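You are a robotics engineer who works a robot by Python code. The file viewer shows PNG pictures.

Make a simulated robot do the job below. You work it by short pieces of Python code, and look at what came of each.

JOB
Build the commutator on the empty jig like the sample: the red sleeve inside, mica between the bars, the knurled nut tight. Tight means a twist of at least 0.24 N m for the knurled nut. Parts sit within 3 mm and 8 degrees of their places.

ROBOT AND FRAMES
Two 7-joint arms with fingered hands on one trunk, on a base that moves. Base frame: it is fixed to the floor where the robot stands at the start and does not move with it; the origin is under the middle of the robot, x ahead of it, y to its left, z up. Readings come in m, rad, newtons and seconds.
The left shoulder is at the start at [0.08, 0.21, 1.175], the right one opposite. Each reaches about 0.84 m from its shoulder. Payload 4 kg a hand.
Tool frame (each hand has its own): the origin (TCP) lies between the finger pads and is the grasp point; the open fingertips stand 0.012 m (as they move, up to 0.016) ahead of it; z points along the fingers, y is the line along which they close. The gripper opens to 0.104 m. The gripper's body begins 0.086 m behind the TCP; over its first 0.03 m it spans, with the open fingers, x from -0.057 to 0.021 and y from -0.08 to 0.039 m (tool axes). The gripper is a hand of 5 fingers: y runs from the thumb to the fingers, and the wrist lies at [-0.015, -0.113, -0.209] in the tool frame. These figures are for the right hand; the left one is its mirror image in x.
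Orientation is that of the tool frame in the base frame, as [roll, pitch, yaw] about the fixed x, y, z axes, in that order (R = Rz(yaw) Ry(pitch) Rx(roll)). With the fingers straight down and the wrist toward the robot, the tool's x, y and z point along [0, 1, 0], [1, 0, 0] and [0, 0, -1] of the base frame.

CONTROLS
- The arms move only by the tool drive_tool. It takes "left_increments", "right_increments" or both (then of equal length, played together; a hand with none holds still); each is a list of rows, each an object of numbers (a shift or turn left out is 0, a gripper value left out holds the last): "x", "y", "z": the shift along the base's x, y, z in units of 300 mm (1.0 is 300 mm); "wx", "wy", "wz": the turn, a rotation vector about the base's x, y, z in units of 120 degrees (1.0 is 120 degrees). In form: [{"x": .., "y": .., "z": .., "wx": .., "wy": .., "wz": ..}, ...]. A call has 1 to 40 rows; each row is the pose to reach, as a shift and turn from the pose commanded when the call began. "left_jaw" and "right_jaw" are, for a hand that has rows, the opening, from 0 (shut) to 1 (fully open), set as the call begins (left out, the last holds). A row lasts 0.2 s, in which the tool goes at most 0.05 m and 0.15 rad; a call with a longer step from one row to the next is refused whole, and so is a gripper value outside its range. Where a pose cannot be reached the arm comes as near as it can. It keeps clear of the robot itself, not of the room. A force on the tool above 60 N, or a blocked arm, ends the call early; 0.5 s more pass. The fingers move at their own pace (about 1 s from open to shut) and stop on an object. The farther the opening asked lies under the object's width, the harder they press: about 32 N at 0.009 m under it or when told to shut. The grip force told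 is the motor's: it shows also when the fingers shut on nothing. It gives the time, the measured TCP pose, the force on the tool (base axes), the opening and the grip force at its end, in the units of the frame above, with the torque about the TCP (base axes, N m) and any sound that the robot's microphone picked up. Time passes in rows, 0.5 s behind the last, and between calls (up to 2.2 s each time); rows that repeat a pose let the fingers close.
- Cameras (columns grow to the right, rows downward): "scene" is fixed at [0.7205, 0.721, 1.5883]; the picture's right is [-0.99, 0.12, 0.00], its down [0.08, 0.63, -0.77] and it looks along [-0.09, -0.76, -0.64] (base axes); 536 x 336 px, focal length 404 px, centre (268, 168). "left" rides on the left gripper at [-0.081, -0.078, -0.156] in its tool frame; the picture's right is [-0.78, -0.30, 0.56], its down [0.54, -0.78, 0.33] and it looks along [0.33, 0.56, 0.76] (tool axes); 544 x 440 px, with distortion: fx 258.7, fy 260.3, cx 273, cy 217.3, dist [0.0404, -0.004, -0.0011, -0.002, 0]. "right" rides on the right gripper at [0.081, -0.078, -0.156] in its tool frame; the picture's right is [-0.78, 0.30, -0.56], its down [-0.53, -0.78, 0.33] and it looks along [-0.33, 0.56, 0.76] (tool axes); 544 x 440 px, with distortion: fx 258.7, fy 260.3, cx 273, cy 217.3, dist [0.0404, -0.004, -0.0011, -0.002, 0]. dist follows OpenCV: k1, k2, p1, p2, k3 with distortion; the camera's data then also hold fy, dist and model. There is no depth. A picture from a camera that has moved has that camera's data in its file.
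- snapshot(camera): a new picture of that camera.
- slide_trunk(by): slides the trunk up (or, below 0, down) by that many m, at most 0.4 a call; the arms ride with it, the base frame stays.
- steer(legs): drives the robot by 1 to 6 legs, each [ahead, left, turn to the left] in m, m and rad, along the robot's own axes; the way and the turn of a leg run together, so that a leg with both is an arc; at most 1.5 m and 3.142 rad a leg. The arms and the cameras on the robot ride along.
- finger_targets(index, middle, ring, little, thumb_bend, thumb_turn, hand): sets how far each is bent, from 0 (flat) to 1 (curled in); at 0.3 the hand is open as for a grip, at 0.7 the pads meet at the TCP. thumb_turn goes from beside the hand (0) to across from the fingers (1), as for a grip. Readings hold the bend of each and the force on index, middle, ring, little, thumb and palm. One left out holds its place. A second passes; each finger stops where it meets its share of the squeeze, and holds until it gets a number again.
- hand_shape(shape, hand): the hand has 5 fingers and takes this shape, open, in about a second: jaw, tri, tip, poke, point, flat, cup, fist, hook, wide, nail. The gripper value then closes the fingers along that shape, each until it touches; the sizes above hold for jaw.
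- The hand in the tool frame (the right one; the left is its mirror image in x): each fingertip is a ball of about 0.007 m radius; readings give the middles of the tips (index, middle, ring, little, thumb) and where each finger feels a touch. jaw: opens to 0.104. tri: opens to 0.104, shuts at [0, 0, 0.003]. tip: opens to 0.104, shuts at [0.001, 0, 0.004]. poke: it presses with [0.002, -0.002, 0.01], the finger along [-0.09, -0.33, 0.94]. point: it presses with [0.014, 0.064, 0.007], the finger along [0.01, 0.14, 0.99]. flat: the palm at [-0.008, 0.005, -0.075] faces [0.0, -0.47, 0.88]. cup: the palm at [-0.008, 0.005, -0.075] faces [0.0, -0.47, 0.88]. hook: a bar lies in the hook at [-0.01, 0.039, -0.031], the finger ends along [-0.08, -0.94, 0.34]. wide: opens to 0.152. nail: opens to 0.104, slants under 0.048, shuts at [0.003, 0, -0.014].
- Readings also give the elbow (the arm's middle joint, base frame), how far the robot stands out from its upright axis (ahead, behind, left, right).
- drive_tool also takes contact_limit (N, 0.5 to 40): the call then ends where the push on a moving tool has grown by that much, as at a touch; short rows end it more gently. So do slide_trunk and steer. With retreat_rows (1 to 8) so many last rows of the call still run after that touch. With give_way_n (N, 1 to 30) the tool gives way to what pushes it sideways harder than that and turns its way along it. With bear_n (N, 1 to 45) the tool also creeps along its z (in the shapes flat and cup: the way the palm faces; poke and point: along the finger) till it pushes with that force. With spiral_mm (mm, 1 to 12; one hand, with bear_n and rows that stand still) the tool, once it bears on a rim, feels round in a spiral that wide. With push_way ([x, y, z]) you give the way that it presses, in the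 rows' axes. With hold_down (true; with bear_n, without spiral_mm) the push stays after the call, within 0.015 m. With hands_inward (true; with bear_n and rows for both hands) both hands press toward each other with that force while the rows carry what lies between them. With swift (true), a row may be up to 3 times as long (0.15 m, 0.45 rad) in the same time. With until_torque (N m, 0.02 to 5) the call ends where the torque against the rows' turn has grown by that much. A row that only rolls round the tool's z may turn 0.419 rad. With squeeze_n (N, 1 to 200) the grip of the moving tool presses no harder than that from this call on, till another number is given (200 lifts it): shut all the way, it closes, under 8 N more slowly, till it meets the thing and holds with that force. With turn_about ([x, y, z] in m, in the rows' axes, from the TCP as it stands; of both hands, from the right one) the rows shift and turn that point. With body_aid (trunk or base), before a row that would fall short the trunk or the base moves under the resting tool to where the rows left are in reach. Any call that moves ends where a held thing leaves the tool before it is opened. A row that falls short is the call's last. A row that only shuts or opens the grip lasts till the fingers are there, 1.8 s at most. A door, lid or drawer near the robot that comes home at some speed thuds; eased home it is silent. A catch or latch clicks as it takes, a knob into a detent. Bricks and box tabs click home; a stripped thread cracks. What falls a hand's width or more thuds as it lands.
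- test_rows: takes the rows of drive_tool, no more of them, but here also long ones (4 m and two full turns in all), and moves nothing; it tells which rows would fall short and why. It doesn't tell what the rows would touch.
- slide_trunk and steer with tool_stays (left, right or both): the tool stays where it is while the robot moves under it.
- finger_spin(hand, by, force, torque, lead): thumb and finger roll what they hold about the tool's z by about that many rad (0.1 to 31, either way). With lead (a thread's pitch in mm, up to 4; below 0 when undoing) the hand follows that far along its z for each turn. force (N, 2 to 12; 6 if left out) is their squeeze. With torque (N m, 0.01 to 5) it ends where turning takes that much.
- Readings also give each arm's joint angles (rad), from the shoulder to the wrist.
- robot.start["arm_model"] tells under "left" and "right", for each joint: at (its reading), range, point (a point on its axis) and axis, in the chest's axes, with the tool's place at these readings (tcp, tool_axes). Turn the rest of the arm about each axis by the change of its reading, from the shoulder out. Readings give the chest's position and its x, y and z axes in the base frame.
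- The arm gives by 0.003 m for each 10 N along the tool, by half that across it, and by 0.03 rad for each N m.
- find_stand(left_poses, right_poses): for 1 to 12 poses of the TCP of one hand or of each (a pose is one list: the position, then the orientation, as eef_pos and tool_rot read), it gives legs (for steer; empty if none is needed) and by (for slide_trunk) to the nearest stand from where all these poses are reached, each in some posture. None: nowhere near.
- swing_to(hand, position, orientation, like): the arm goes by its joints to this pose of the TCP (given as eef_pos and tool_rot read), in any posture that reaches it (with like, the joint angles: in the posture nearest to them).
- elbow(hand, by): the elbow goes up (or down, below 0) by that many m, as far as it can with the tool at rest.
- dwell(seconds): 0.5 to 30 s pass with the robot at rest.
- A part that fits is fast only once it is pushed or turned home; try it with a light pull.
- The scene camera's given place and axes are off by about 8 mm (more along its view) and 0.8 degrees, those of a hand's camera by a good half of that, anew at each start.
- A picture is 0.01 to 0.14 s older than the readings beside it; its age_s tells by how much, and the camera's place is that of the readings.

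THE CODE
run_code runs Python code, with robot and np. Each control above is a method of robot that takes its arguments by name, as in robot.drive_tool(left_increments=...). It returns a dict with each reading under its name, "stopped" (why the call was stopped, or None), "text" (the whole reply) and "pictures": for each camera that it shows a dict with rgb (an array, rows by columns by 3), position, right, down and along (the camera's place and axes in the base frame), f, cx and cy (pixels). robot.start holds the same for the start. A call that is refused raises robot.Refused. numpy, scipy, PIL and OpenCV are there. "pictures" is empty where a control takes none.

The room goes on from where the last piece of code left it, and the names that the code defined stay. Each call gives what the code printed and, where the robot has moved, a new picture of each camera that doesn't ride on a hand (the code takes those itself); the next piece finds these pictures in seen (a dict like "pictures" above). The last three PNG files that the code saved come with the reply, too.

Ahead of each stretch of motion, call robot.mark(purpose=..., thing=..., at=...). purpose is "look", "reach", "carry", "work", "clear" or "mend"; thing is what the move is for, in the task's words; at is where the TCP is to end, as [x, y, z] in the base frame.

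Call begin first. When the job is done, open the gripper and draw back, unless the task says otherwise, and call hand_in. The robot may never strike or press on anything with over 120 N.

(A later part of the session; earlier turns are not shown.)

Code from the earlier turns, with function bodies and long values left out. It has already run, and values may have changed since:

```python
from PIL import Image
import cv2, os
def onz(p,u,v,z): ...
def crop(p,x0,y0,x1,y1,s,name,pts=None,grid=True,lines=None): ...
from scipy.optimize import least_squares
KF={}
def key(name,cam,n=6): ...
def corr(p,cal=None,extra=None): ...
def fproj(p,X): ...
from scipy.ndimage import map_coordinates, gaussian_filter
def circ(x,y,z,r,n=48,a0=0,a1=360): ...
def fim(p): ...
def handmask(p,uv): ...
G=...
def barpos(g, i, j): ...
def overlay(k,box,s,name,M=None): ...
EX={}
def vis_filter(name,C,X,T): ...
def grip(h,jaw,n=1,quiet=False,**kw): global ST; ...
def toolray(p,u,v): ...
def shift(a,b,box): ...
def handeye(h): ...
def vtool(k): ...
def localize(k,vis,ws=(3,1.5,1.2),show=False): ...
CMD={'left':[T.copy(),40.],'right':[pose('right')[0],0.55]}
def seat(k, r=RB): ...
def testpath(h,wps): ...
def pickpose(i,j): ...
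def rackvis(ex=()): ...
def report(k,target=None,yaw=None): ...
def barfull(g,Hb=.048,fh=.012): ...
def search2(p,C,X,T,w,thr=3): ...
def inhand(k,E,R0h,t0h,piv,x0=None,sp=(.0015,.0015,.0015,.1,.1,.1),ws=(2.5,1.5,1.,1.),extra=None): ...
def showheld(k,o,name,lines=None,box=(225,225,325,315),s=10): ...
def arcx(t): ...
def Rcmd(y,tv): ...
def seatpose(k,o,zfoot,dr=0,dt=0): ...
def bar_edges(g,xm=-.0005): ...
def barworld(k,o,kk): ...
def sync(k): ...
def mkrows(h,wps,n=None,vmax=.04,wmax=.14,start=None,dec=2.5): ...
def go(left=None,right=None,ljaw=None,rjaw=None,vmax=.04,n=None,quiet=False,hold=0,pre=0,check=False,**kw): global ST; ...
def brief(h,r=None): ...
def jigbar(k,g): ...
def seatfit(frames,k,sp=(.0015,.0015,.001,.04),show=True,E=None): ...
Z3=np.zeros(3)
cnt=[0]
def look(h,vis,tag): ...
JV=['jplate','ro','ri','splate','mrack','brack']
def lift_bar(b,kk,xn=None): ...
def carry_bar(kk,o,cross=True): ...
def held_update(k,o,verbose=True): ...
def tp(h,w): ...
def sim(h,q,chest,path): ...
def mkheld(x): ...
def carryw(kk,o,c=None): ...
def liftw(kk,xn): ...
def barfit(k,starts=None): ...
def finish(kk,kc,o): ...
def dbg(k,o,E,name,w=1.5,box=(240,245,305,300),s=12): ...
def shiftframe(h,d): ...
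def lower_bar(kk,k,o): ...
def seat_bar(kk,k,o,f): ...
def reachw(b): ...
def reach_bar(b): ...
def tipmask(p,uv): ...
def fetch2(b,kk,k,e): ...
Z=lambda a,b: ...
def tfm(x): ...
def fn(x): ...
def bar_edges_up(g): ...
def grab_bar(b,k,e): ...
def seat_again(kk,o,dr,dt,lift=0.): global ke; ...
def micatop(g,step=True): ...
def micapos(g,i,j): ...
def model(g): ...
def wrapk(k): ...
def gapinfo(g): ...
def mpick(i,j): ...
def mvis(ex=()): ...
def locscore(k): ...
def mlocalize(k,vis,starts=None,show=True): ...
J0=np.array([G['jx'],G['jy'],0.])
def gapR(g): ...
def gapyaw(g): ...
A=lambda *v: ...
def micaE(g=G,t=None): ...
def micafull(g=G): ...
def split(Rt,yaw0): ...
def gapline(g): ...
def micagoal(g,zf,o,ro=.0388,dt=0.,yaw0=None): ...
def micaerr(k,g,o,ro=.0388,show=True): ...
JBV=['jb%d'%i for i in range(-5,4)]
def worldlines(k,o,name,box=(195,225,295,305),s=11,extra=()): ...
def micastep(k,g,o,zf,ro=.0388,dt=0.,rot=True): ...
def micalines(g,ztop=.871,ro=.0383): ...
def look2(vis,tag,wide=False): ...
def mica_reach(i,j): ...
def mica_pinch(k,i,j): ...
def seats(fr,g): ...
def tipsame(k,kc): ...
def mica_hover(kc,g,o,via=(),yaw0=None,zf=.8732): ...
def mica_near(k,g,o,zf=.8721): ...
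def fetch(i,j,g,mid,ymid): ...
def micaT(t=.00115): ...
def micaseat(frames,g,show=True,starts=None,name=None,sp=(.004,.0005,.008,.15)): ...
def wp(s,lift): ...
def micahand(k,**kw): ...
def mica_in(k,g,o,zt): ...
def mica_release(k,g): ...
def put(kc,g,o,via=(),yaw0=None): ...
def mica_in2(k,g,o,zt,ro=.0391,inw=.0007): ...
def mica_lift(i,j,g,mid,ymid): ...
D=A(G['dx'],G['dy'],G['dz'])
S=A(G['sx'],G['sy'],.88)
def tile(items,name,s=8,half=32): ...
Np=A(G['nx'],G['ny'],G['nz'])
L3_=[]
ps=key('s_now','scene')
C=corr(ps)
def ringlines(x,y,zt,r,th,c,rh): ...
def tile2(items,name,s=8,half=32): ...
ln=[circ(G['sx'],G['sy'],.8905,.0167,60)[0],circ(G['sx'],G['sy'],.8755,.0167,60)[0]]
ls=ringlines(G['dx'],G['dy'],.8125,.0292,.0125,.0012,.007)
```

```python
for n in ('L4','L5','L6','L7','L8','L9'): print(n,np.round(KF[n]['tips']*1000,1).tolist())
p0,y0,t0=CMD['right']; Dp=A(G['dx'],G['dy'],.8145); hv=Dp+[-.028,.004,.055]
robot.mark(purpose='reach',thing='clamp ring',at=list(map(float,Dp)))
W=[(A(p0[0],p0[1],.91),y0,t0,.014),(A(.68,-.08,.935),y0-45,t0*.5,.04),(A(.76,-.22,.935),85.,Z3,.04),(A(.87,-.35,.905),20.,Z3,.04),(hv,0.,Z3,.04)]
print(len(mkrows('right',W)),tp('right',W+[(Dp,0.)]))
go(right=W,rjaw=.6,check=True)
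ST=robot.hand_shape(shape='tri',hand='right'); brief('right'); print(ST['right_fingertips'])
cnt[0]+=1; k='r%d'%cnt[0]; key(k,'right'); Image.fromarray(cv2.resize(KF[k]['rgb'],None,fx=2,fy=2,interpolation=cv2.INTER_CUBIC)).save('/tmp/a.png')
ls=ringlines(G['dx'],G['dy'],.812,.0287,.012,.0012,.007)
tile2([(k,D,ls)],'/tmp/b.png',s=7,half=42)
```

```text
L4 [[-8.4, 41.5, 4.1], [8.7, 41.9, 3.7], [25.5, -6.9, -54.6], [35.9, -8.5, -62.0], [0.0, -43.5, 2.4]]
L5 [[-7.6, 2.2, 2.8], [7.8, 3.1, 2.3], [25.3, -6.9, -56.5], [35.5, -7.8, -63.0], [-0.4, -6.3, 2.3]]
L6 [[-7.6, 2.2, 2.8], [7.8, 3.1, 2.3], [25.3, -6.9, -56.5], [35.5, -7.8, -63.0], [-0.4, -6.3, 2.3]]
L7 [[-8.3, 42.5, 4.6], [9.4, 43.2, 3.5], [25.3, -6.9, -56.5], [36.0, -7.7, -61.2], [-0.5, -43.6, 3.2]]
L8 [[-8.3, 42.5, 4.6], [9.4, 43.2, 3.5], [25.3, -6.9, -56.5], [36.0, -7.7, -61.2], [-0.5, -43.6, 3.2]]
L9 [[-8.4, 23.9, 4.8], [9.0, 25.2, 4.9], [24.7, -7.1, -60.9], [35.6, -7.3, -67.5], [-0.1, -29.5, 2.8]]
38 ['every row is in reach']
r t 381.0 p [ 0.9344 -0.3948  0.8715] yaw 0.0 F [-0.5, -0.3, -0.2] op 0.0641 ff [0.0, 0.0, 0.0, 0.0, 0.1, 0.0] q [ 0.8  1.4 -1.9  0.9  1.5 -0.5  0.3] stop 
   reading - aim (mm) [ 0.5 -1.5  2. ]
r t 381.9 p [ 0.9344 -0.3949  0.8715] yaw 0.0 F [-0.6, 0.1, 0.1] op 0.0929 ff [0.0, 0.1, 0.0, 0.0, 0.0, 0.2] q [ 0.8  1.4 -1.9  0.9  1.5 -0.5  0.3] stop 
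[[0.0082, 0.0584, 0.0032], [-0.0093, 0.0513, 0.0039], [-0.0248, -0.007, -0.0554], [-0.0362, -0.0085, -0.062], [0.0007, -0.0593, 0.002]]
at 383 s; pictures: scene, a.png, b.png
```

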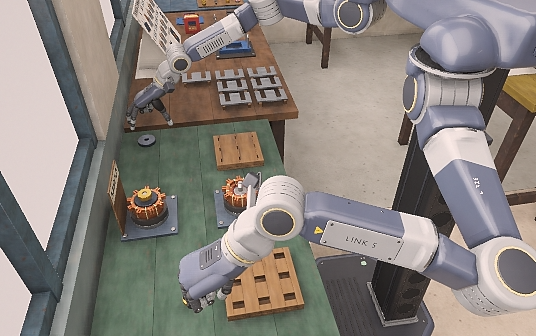

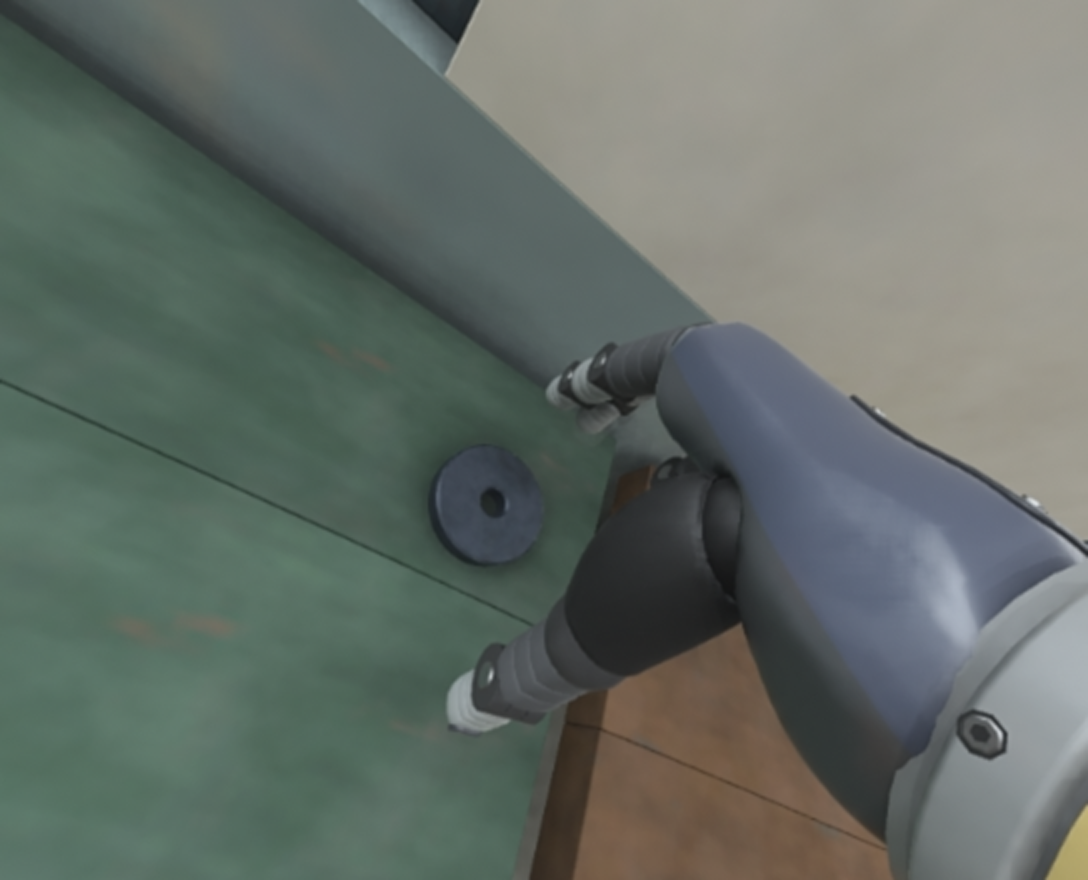

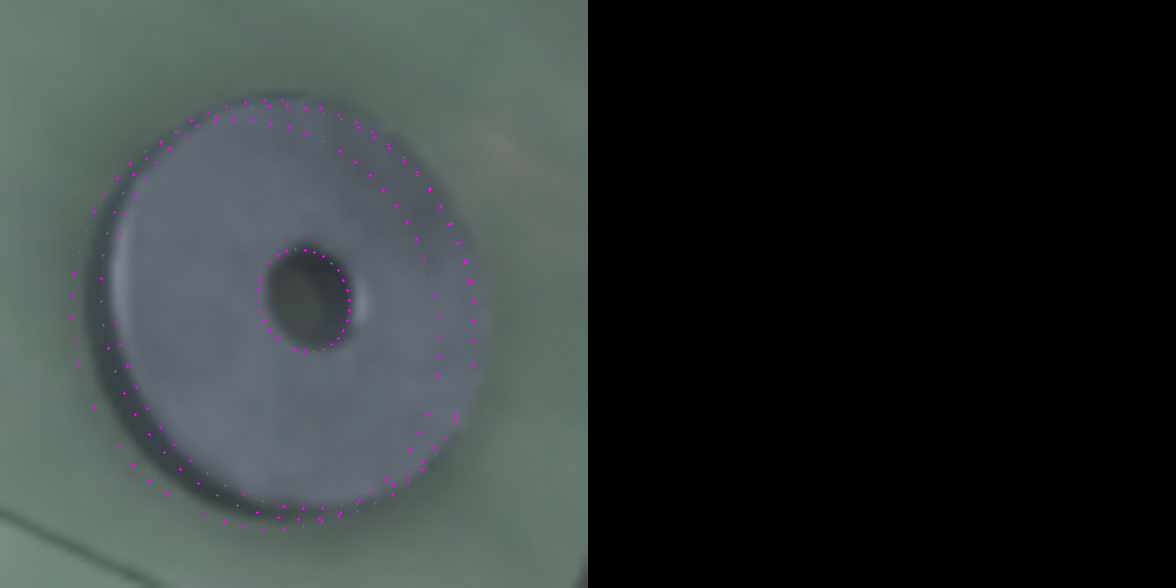

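```python
def discpts(r,th,c,n=180):
    return np.vstack([circ(0,0,z,rr,n)[0] for rr,z in ((r-c,0),(r,-c),(r,-th+c),(r-c,-th))])
def edge1(p,uv,n,w,thr=2.5):
    s=np.arange(-w-.5,w+.51,.25); Q=uv[:,None]+n[:,None]*s[None,:,None]; f=fim(p)
    I=np.stack([map_coordinates(f[i],[Q[...,1],Q[...,0]],order=1,mode='nearest') for i in range(3)],-1)
    Gd=I[:,4:]-I[:,:-4]; s=s[2:-2]; m=np.linalg.norm(Gd,axis=2)/1.73
    kx=np.argmax(m*np.exp(-(s/(1.5*w))**2),1); i=np.arange(len(uv)); kk=np.clip(kx,2,len(s)-3)
    a,b,c=m[i,kk-2],m[i,kk],m[i,kk+2]; off=np.clip(.5*(a-c)/np.minimum(a-2*b+c,-1e-6),-1,1)*.5
    return (kx==kk)&(b>thr),uv+n*(s[kk]+off)[:,None]
PH=np.radians(np.arange(0,360,5)); NN=np.c_[np.cos(PH),np.sin(PH)]
def support(C,X):
    uv=fproj(C,X); return uv[np.argmax(uv@NN.T,0)]
def discfit(p,C,R0,t0,ptsf,sp,skip=None,ws=(3,1.5,1.2),hole=None,name=None,box=None,s=12,rp=.0003):
    def tf(x): return cv2.Rodrigues(A(x[3],x[4],0))[0]@R0,t0+x[:3]
    x=np.zeros(6)
    for w in ws:
        Rh,th=tf(x); uv=support(C,ptsf(x[5])@Rh.T+th); ok,q=edge1(p,uv,NN,w)
        if skip is not None: ok&=~skip(uv)
        if hole is not None:
            uh=support(C,hole@Rh.T+th); okh,qh=edge1(p,uh,NN,min(w,2))
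            if skip is not None: okh&=~skip(uh)
        def f(x,raw=False):
            Rh,th=tf(x); e=((support(C,ptsf(x[5])@Rh.T+th)-q)*NN).sum(1)[ok]
            if hole is not None: e=np.r_[e,((support(C,hole@Rh.T+th)-qh)*NN).sum(1)[okh][::2]]
            if raw: return e
            e=e/.3; return np.r_[np.sign(e)*np.sqrt(np.log1p(e*e))*.7,x/np.r_[sp,rp]]
        r=least_squares(f,x,x_scale=[.001]*3+[.03,.03,.001],max_nfev=15); x=r.x
    Rh,th=tf(x); e=f(x,True); sd=np.sqrt(np.diag(np.linalg.inv(r.jac.T@r.jac)))
    print('disc at',np.round(th*1000,1),'tilt',np.round(np.degrees(x[3:5]),1),'dr %.2f'%(x[5]*1000),'sd',np.round(sd*[1000,1000,1000,57,57,1000],2),'n',len(e),'mad %.2f'%np.median(np.abs(e)))
    if name:
        u,v=fproj(C,th)[0].astype(int); uv=support(C,ptsf(x[5])@Rh.T+th); hb=box or 45
        ls=[np.vstack([uv,uv[:1]])]+([] if hole is None else [fproj(C,hole@Rh.T+th)])
        crop(p,u-hb,v-hb,u+hb,v+hb,s,name,pts=np.vstack([q[ok]]+([] if hole is None else [qh[okh]])),lines=ls)
    return Rh,th
ringpts=lambda dr:discpts(.0287+dr,.012,.0012)
kr=k; C=corr(KF[k])
Rh,th=discfit(KF[k],C,np.eye(3),A(G['dx'],G['dy'],.812),ringpts,A(.005,.005,.001,.003,.003),name='/tmp/a.png')
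Dr=th.copy()
print(onz(C,269,187,.8),onz(C,200,143,.8),onz(C,100,70,.8), onz(C,270,420,.8), onz(C,303,245,.8))
```

```text
disc at [ 963.7 -398.1  812.4] tilt [ 0. -0.] dr 0.22 sd [0.44 0.36 0.91 0.17 0.17 0.14] n 64 mad 0.19
[ 1.0543 -0.3979  0.8   ] [ 1.0453 -0.3089  0.8   ] [ 1.0438 -0.2092  0.8   ] [ 0.8489 -0.4825  0.8   ] [ 1.0141 -0.4664  0.8   ]
at 383 s; pictures: a.png
```

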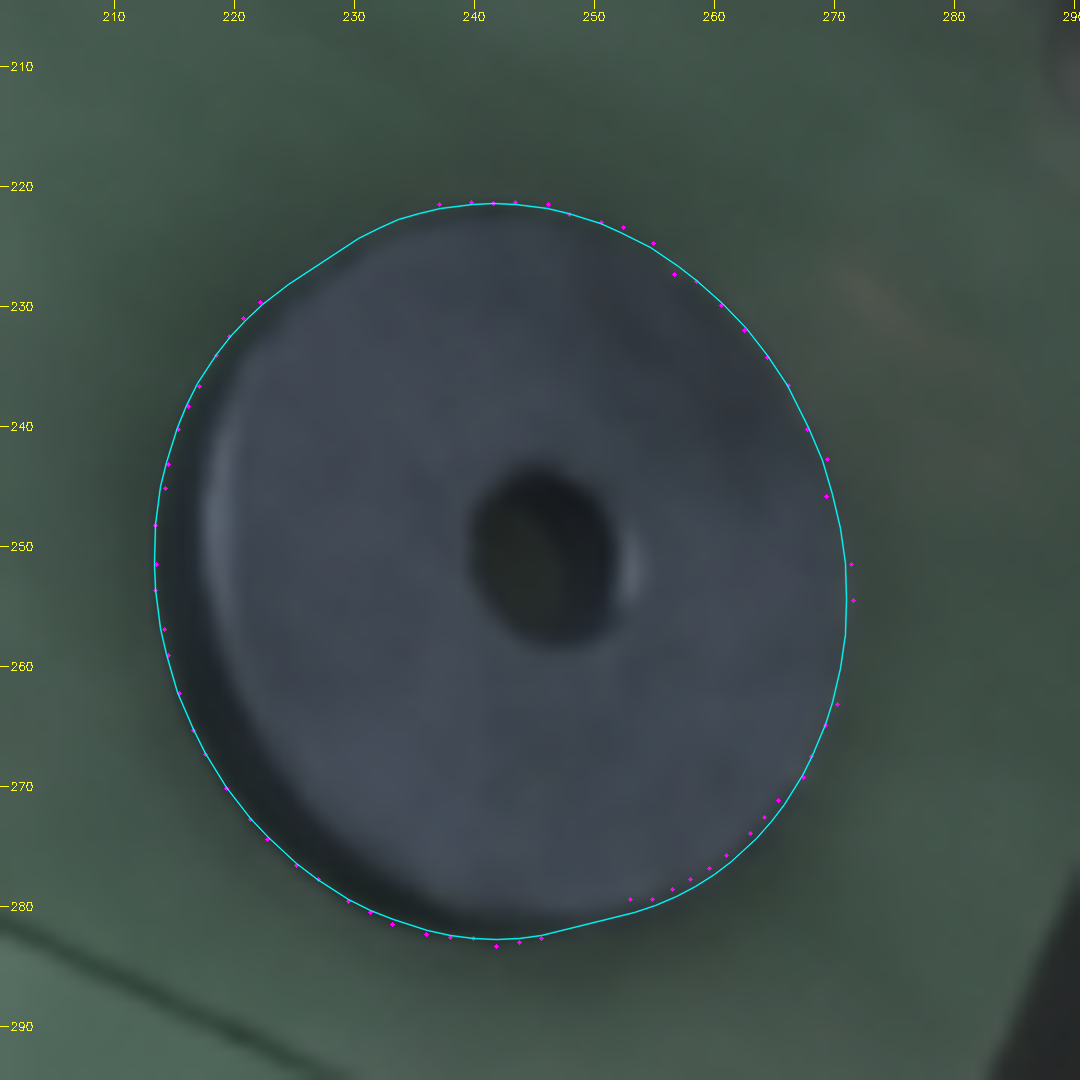

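```python
CMD['right'][0]=KF[k]['T'].copy()
P=A(Dr[0]+.001,Dr[1],.8125)
go(right=[(P+[-.002,0,.028],0.,Z3,.012),(P+[0,0,.011],0.,Z3,.008)],rjaw=.72,check=True)
print(ST['right_fingertips'])
cnt[0]+=1; k='r%d'%cnt[0]; key(k,'right'); C=corr(KF[k])
def fingerskip(p,C=None,rad=13):
    C=C or corr(p); X=p['T']+p['tips'][[0,1,4]]@p['R'].T; c=fproj(C,X)
    return lambda uv:(np.linalg.norm(uv[:,None]-c[None],axis=2).min(1)<rad)|handmask(p,uv)
Rh,th=discfit(KF[k],C,np.eye(3),Dr,ringpts,A(.005,.005,.001,.003,.003),skip=fingerskip(KF[k]),name='/tmp/a.png',box=65,s=8)
print('ring top in tool',np.round(KF[k]['R'].T@(th-KF[k]['T'])*1000,1))
```

```text
r t 387.2 p [ 0.9644 -0.3984  0.822 ] yaw -0.0 F [-0.5, 0.7, 0.2] op 0.0756 ff [0.1, 0.0, 0.1, 0.0, 0.0, 0.0] q [ 0.6  1.2 -1.8  0.5  1.6 -0.5 -0.1] stop 
   reading - aim (mm) [-0.3 -0.3 -1.5]
[[0.0093, 0.0441, 0.0045], [-0.0086, 0.0444, 0.0043], [-0.0248, -0.007, -0.0554], [-0.0358, -0.0085, -0.0617], [-0.0004, -0.0448, 0.0032]]
disc at [ 961.2 -399.1  812.8] tilt [-0.  0.] dr 0.23 sd [0.38 0.41 0.86 0.17 0.17 0.17] n 35 mad 0.14
ring top in tool [-0.7 -3.2  9.2]
at 387 s; pictures: scene, a.png
```

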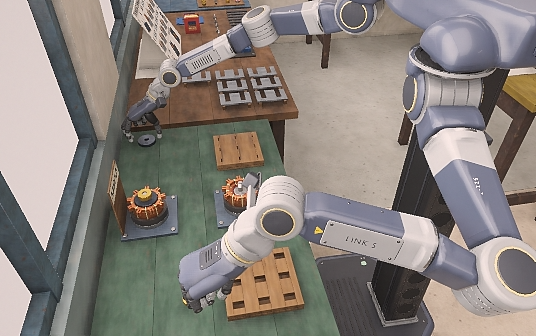

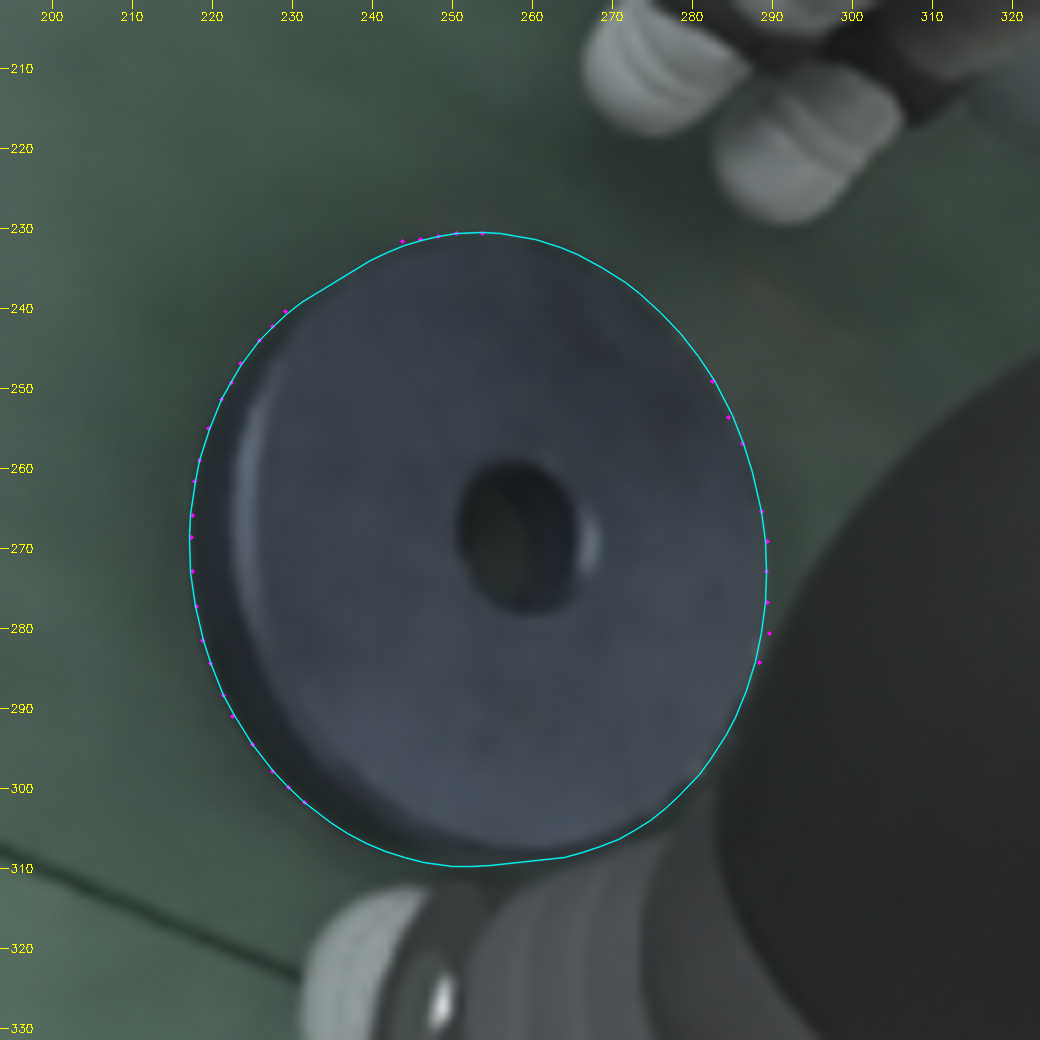

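```python
P=CMD['right'][0]+[-.002,-.0008,0]
go(right=[(P+[0,0,-.004],0.,Z3,.003),(P+[0,0,-.012],0.,Z3,.0012)],contact_limit=2.5,check=True)
print(ST['right_fingertips'])
cnt[0]+=1; k='r%d'%cnt[0]; key(k,'right'); C=corr(KF[k])
Rh,th=discfit(KF[k],C,np.eye(3),th,ringpts,A(.005,.005,.001,.003,.003),skip=fingerskip(KF[k]),name='/tmp/a.png',box=65,s=8)
print('ring top in tool',np.round(KF[k]['R'].T@(th-KF[k]['T'])*1000,1))
```

```text
r t 389.6 p [ 0.9614 -0.3972  0.8107] yaw 0.0 F [0.3, 0.0, 0.7] op 0.0756 ff [0.0, 1.2, 0.0, 0.0, 0.1, 0.0] q [ 0.6  1.2 -1.8  0.5  1.6 -0.5 -0.1] stop 
   > right_touch: [-, [-0.0111, 0.0455, 0.0114], -, -, -]
   reading - aim (mm) [-1.3  1.7 -0.8]
[[0.0093, 0.0441, 0.0045], [-0.0086, 0.0444, 0.0043], [-0.0248, -0.007, -0.0554], [-0.0358, -0.0085, -0.0617], [-0.0004, -0.0448, 0.0032]]
disc at [ 960.2 -397.7  813.1] tilt [-0. -0.] dr 0.15 sd [0.42 0.43 0.88 0.17 0.17 0.21] n 25 mad 0.09
ring top in tool [-0.5 -1.2 -2.4]
at 390 s; pictures: scene, a.png
```

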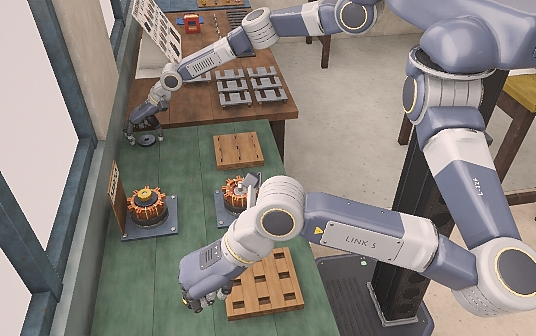

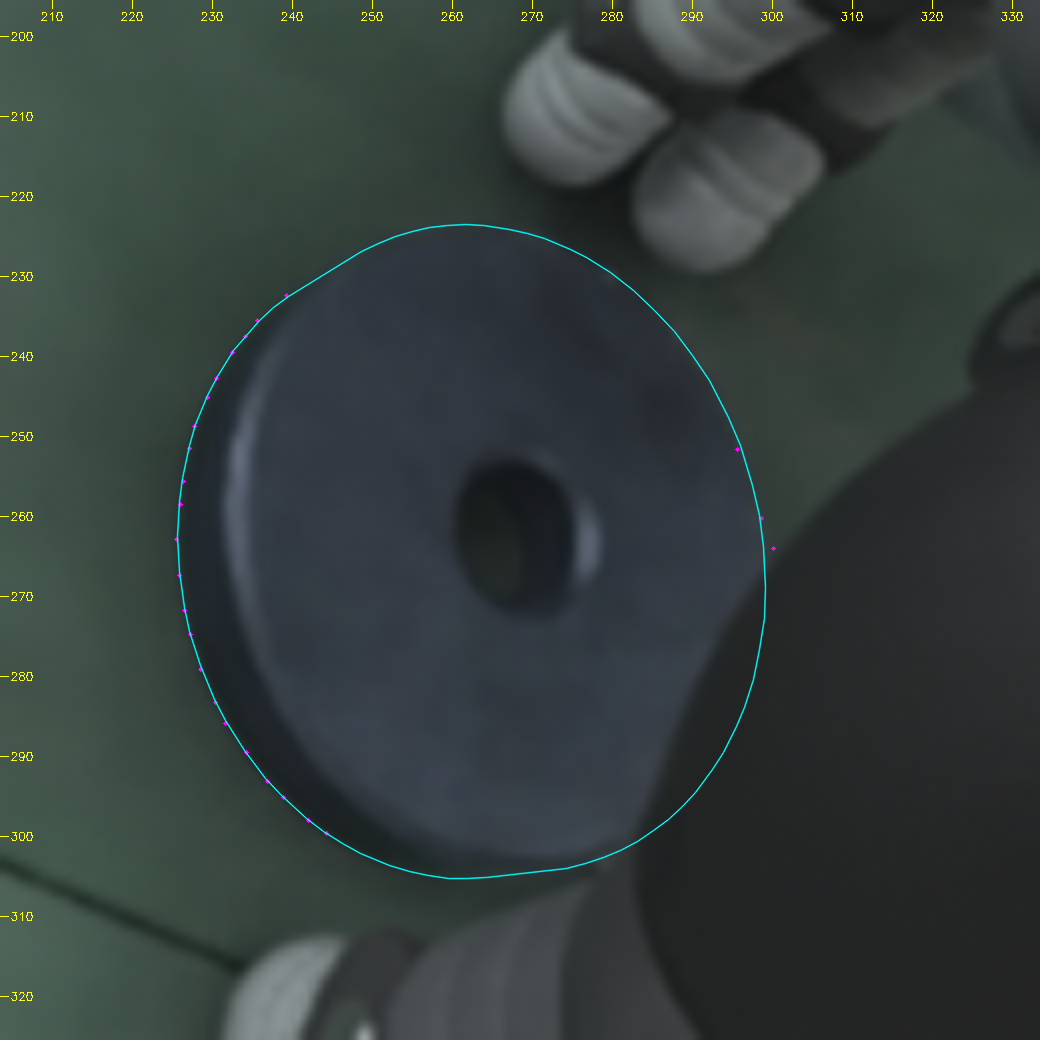

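```python
P=CMD['right'][0]+[0,0,.0022]
go(right=[(P,0.,Z3,.003)],rjaw=0.,squeeze_n=7.5,hold=5)
print(ST['right_fingertips'],ST['right_grasp_force'])
cnt[0]+=1; k='r%d'%cnt[0]; key(k,'right'); C=corr(KF[k])
Rh,th=discfit(KF[k],C,np.eye(3),th,ringpts,A(.005,.005,.001,.003,.003),skip=fingerskip(KF[k]),name='/tmp/a.png',box=65,s=8)
print('ring top in tool',np.round(KF[k]['R'].T@(th-KF[k]['T'])*1000,1))
```

```text
r t 391.3 p [ 0.9604 -0.3976  0.8111] yaw 0.0 F [-0.04, -0.11, -0.08] op 0.0514 ff [3.4, 3.4, 0.1, 0.1, 6.8, 0.1] q [ 0.6  1.2 -1.8  0.5  1.6 -0.5 -0.1] stop 
   > right_touch: [[0.0084, 0.0267, 0.0041], [-0.0073, 0.0266, 0.004], -, -, [0.0003, -0.0289, 0.0034]]
   reading - aim (mm) [-2.3  1.3 -2.6]
[[0.0069, 0.0327, 0.0043], [-0.009, 0.0316, 0.0039], [-0.0254, -0.0068, -0.0596], [-0.0356, -0.0095, -0.0647], [-0.0003, -0.034, 0.0029]] 7.4
disc at [ 960.7 -398.1  813.3] tilt [ 0. -0.] dr 0.12 sd [0.41 0.43 0.87 0.17 0.17 0.2 ] n 25 mad 0.10
ring top in tool [-0.5  0.3 -2.2]
at 391 s; pictures: scene, a.png
```

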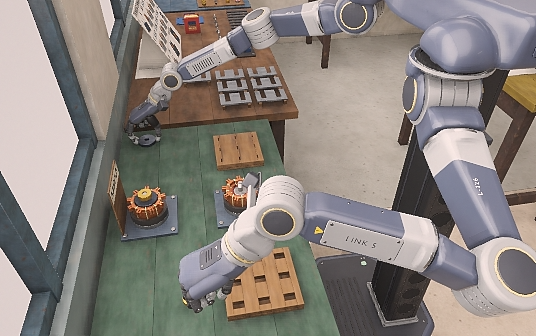

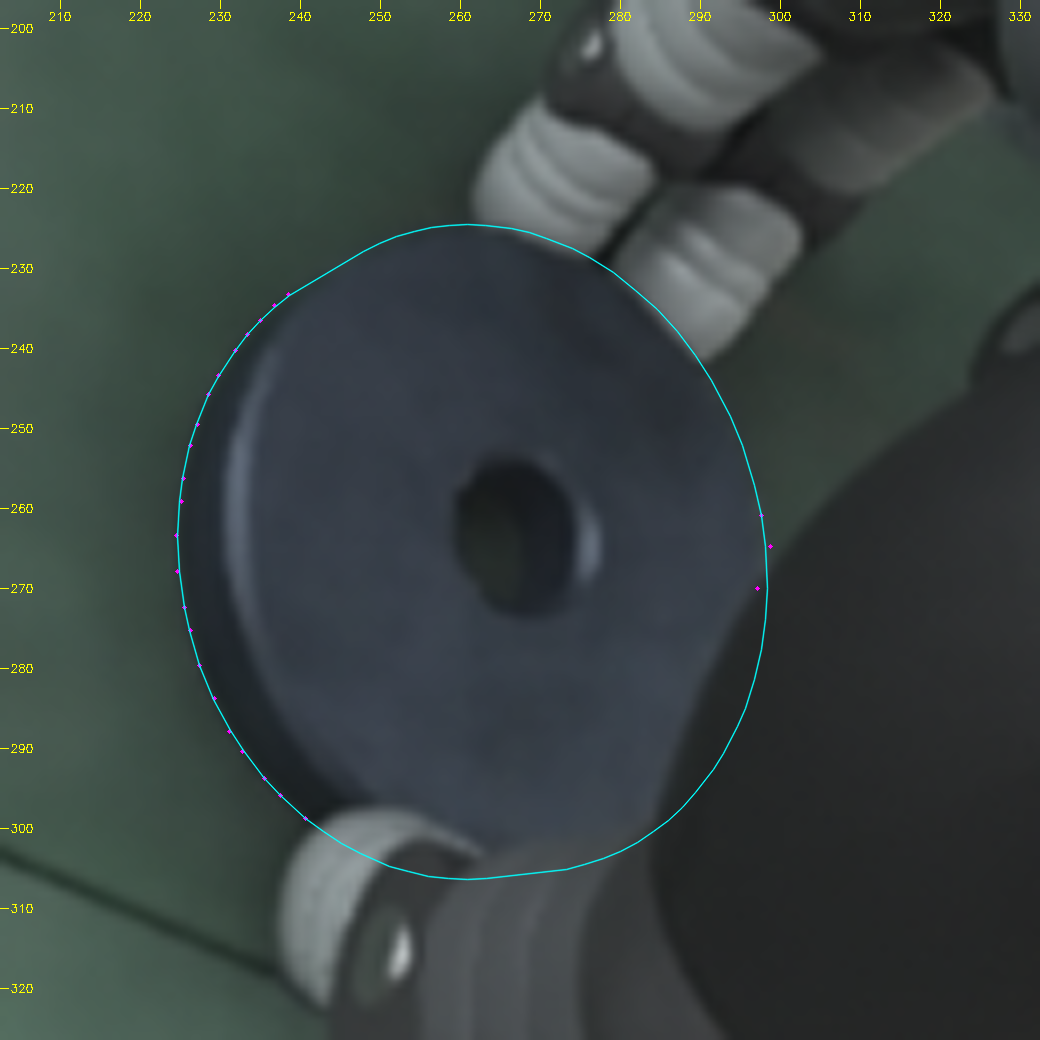

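```python
p0=CMD['right'][0].copy(); Ph=A(G['jx']+.0005,G['jy']-.0003,.907)
robot.mark(purpose='carry',thing='clamp ring',at=[float(G['jx']),float(G['jy']),.882])
W=[(p0+[-.001,0,.02],0.,Z3,.008),(p0+[-.04,.04,.08],0.,Z3,.03),(A(.74,-.13,.925),0.,Z3,.04),(Ph+[0,0,.008],0.,Z3,.025),(Ph,0.,Z3,.005)]
go(right=W,rjaw=0.,squeeze_n=12,pre=3,check=True)
print(ST['right_fingertips'],ST['right_grasp_force'])
k=look2(JV+JBV,'r'); overlay(k,(150,150,370,370),5,'/tmp/b.png')
crop(KF[k],180,190,340,350,7,'/tmp/a.png')
```

```text
r t 396.9 p [ 0.6792 -0.0583  0.9068] yaw -0.0 F [0.1, -0.5, -2.3] op 0.0489 ff [5.5, 6.2, 0.0, 0.0, 11.6, 0.0] q [ 0.3  1.3 -2.   1.9  0.6 -1.4  1.9] stop 
   > right_touch: [[0.0084, 0.026, 0.004], [-0.0087, 0.0255, 0.0041], -, -, [0.0015, -0.0303, 0.0031]]
   reading - aim (mm) [-1.7  1.1 -0.2]
[[0.009, 0.0309, 0.0035], [-0.0085, 0.0313, 0.004], [-0.0248, -0.0049, -0.0655], [-0.0378, -0.0058, -0.0713], [-0.0003, -0.034, 0.0029]] 11.5
scores [191, 191, 49, 191, 191, 191, 191, 191, 191]
r114 vision TCP [ 0.6789 -0.0566  0.906 ] yaw -0.08 tz [-0.0013 -0.0042] minus aim [-1.9  2.8 -1. ] minus reading [-0.3  1.7 -0.8]
at 397 s; pictures: scene, b.png, a.png
```

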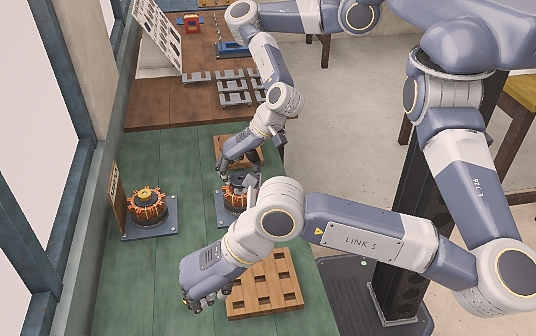

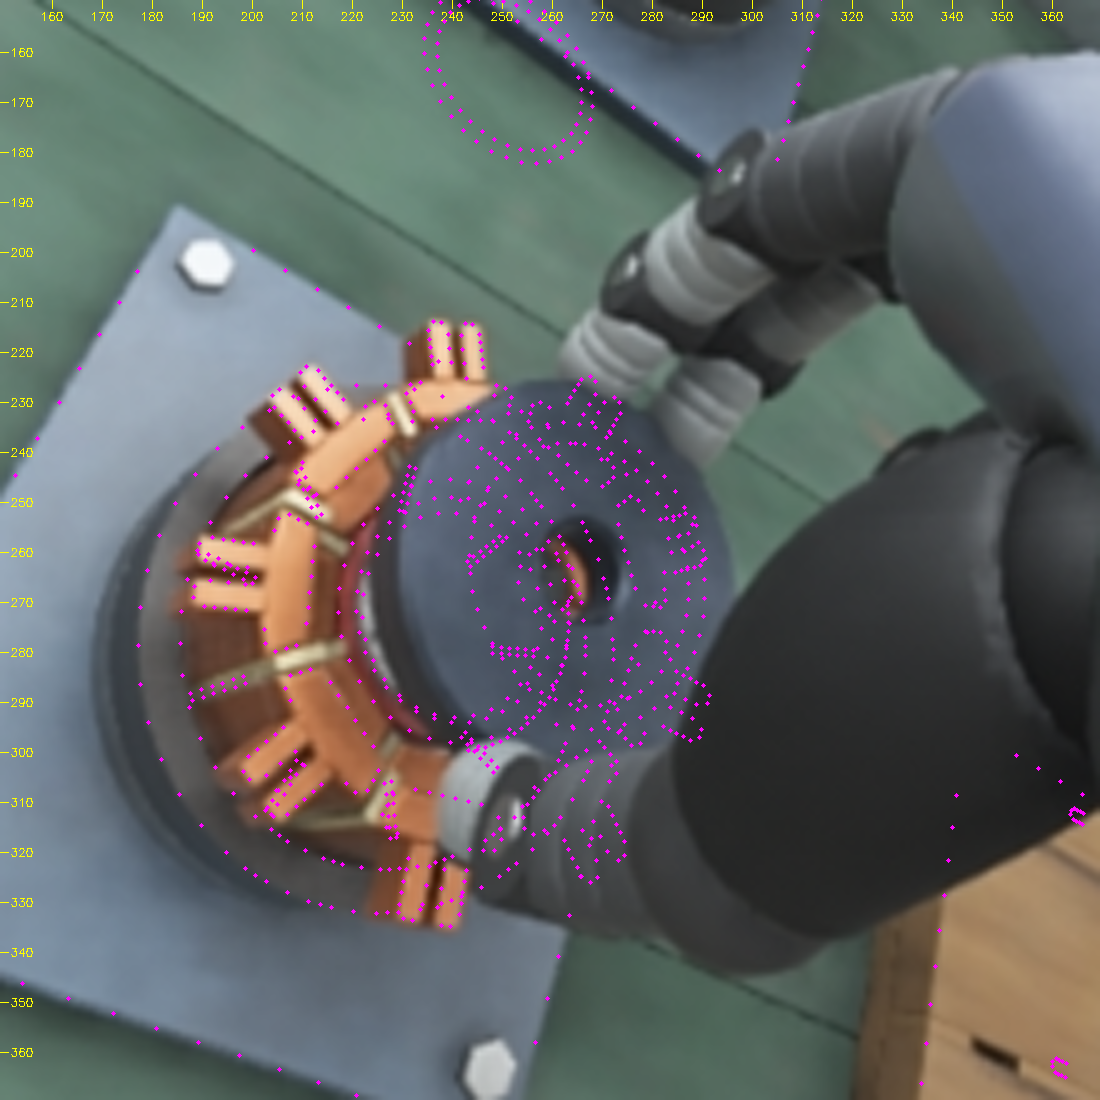

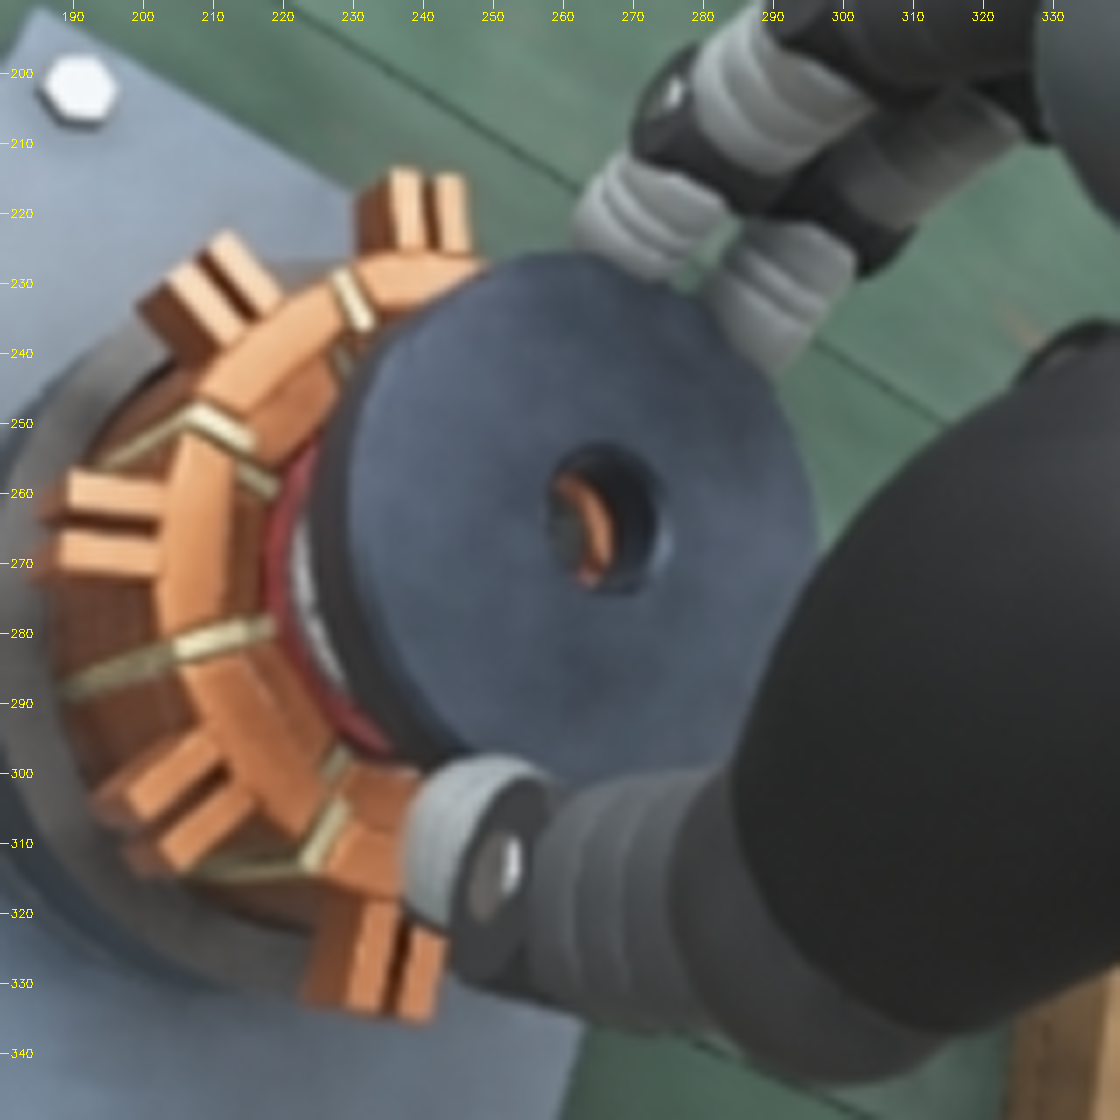

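```python
def toolcam(p):
    t,Rm=handeye(p['cam']); C=dict(p); C['position']=t; C['_Rn']=Rm; C['along']=Rm[:,2]; return C
Ct=toolcam(KF[k]); RF=np.diag([1.,-1,-1])
def skipring(uv): return ((uv[:,1]>296)&(uv[:,0]>238))|((uv[:,0]>290)&(uv[:,1]>266))
Rh,th=discfit(KF[k],Ct,RF,A(.0005,-.001,0.),ringpts,A(.002,.002,.0008,.02,.02),skip=skipring,name='/tmp/a.png',box=48,s=11)
T,Rt=vtool(k); cw=T+Rt@(th+Rh@A(0,0,-.012)); print('ring bottom centre minus axis',np.round((cw-J0)*1000,1),'normal',Rt@Rh[:,2])
ringR,ringt=Rh,th
```

```text
disc at [ 0.1 -1.3  0.1] tilt [0.  0.8] dr -0.07 sd [0.37 0.37 0.72 0.82 0.77 0.2 ] n 42 mad 0.18
ring bottom centre minus axis [ -2.7   2.7 893.9] normal [ 0.0017 -0.0102  0.9999]
at 397 s; pictures: a.png
```

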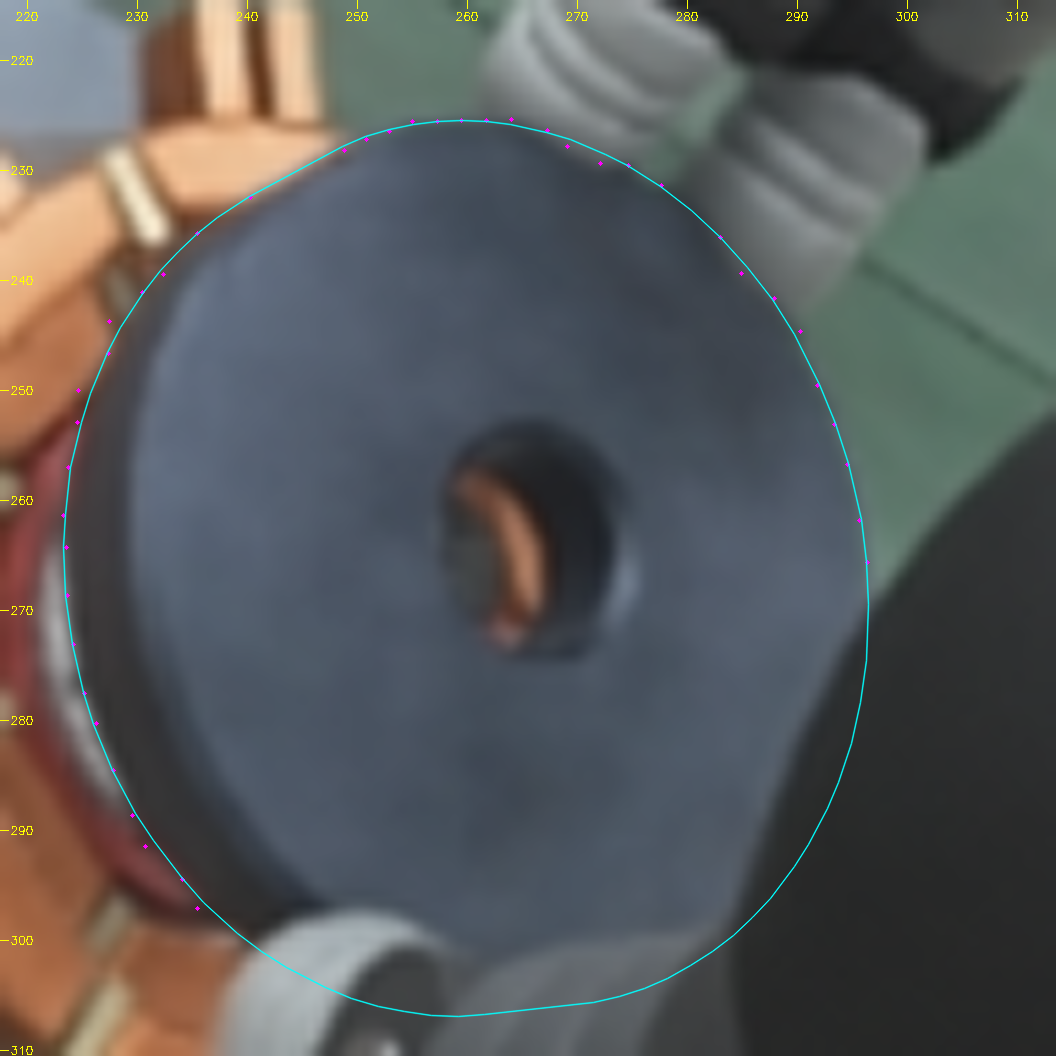

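```python
sync(k); P=CMD['right'][0]-A(*(cw-J0)[:2],0)+[.0003,.0001,0]; z0=P[2]-cw[2]
go(right=[(A(P[0],P[1],z0+.8915),0.,Z3,.0016),(A(P[0],P[1],z0+.886),0.,Z3,.002),(A(P[0],P[1],z0+.8735),0.,Z3,.004)],contact_limit=3.0)
k=look2(JV+JBV,'r'); T,Rt=vtool(k); cw=T+Rt@(ringt+ringR@A(0,0,-.012)); print('ring bottom centre minus axis',np.round((cw-J0)*1000,1))
crop(KF[k],180,190,340,350,7,'/tmp/a.png',lines=[support(Ct,ringpts(0)@ringR.T+ringt)])
```

```text
r t 399.5 p [ 0.682  -0.0605  0.8867] yaw 0.0 F [-1.0, 0.6, -2.3] op 0.0488 ff [5.6, 5.8, 0.0, 0.0, 11.9, 0.1] q [ 0.3  1.3 -2.   1.9  0.5 -1.4  1.9] stop 
   > right_touch: [[0.0083, 0.0255, 0.0038], [-0.0079, 0.0254, 0.0038], -, -, [0.0023, -0.0296, 0.0034]]
   reading - aim (mm) [ 0.1 -1.2  1.1]
scores [192, 192, 192, 191, 191, 193, 191, 193, 192]
r115 vision TCP [ 0.6819 -0.0596  0.8862] yaw -0.07 tz [-0.001  -0.0037] minus aim [-0.  -0.3  0.6] minus reading [-0.1  0.9 -0.5] 
ring bottom centre minus axis [  0.3  -0.2 874.1]
at 400 s; pictures: scene, a.png
```

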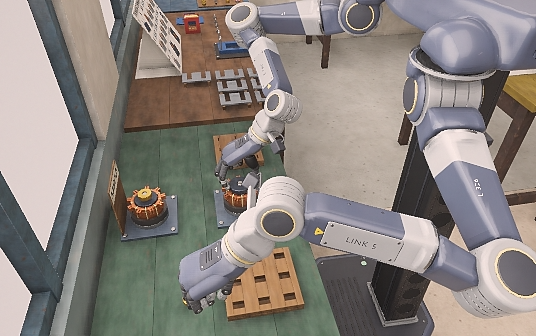

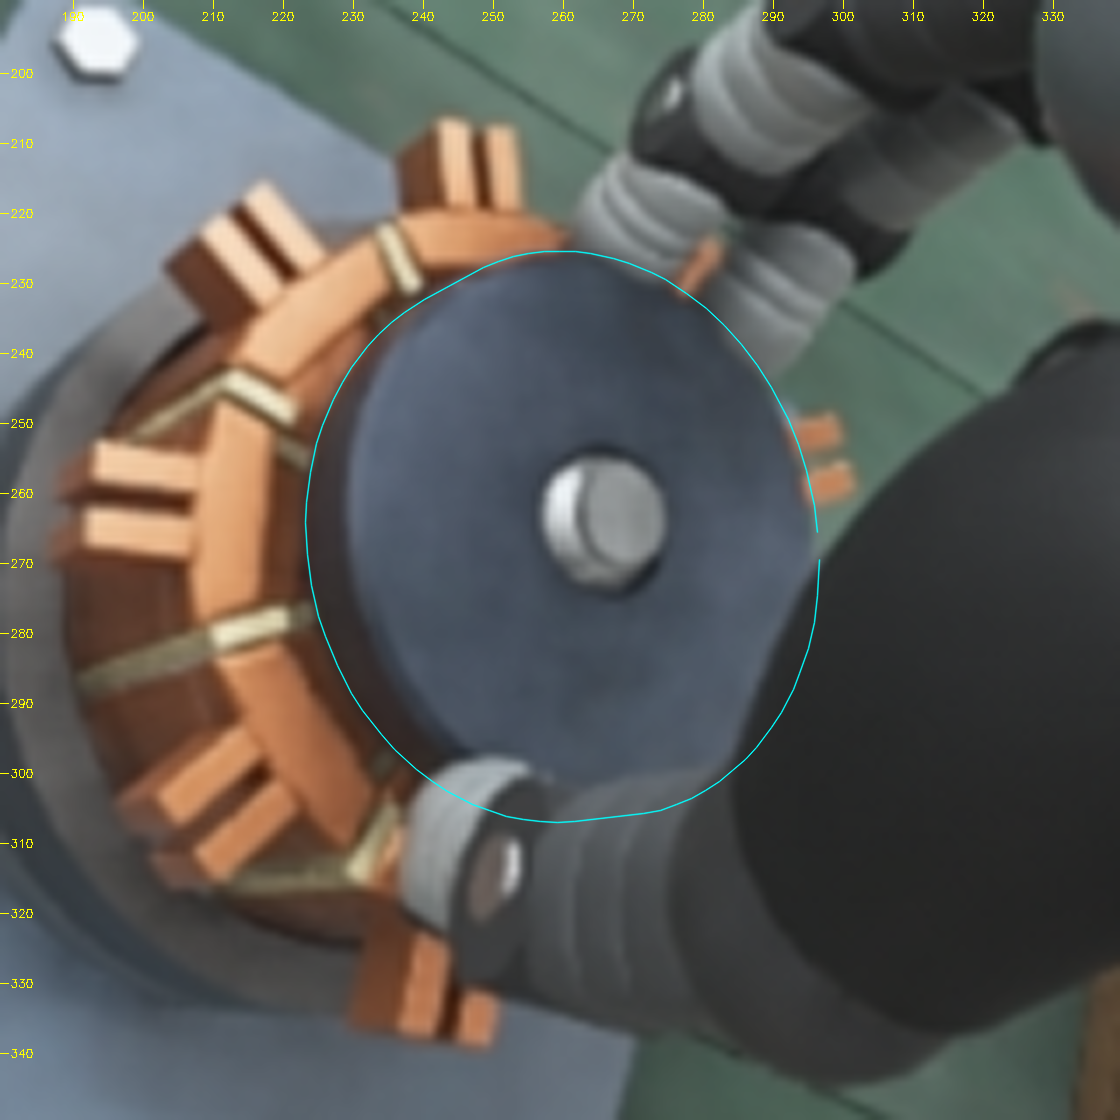

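```python
sync(k); P=CMD['right'][0].copy(); P[2]=.8822
go(right=[(P,0.,Z3,.001)],contact_limit=2.2)
k=look2(JV+JBV,'r'); T,Rt=vtool(k); cw=T+Rt@(ringt+ringR@A(0,0,-.012)); print('ring bottom centre minus axis',np.round((cw-J0)*1000,1))
crop(KF[k],180,190,340,350,7,'/tmp/a.png',lines=[support(Ct,ringpts(0)@ringR.T+ringt)])
```

```text
r t 401.2 p [ 0.6804 -0.0598  0.8844] yaw -0.0 F [0.1, 0.0, -1.6] op 0.0488 ff [6.2, 6.8, 0.1, 0.1, 11.5, 0.0] q [ 0.3  1.3 -2.   1.9  0.5 -1.4  1.9] stop stopped in row 6 (right hand): the force on the tool changed by as much as was asked; the 
   > right_touch: [[0.0072, 0.0258, 0.0038], [-0.0079, 0.0262, 0.0038], -, -, [0.0005, -0.0304, 0.0032]]
   reading - aim (mm) [-1.5 -0.2  2.2]
scores [189, 190, 189, 186, 189, 190, 190, 190, 189]
r116 vision TCP [ 0.6814 -0.0597  0.883 ] yaw -0.07 tz [ 0.     -0.0037] minus aim [-0.5 -0.1  0.8] minus reading [ 1.   0.1 -1.4] 
ring bottom centre minus axis [ -0.2  -0.3 870.9]
at 401 s; pictures: scene, a.png
```

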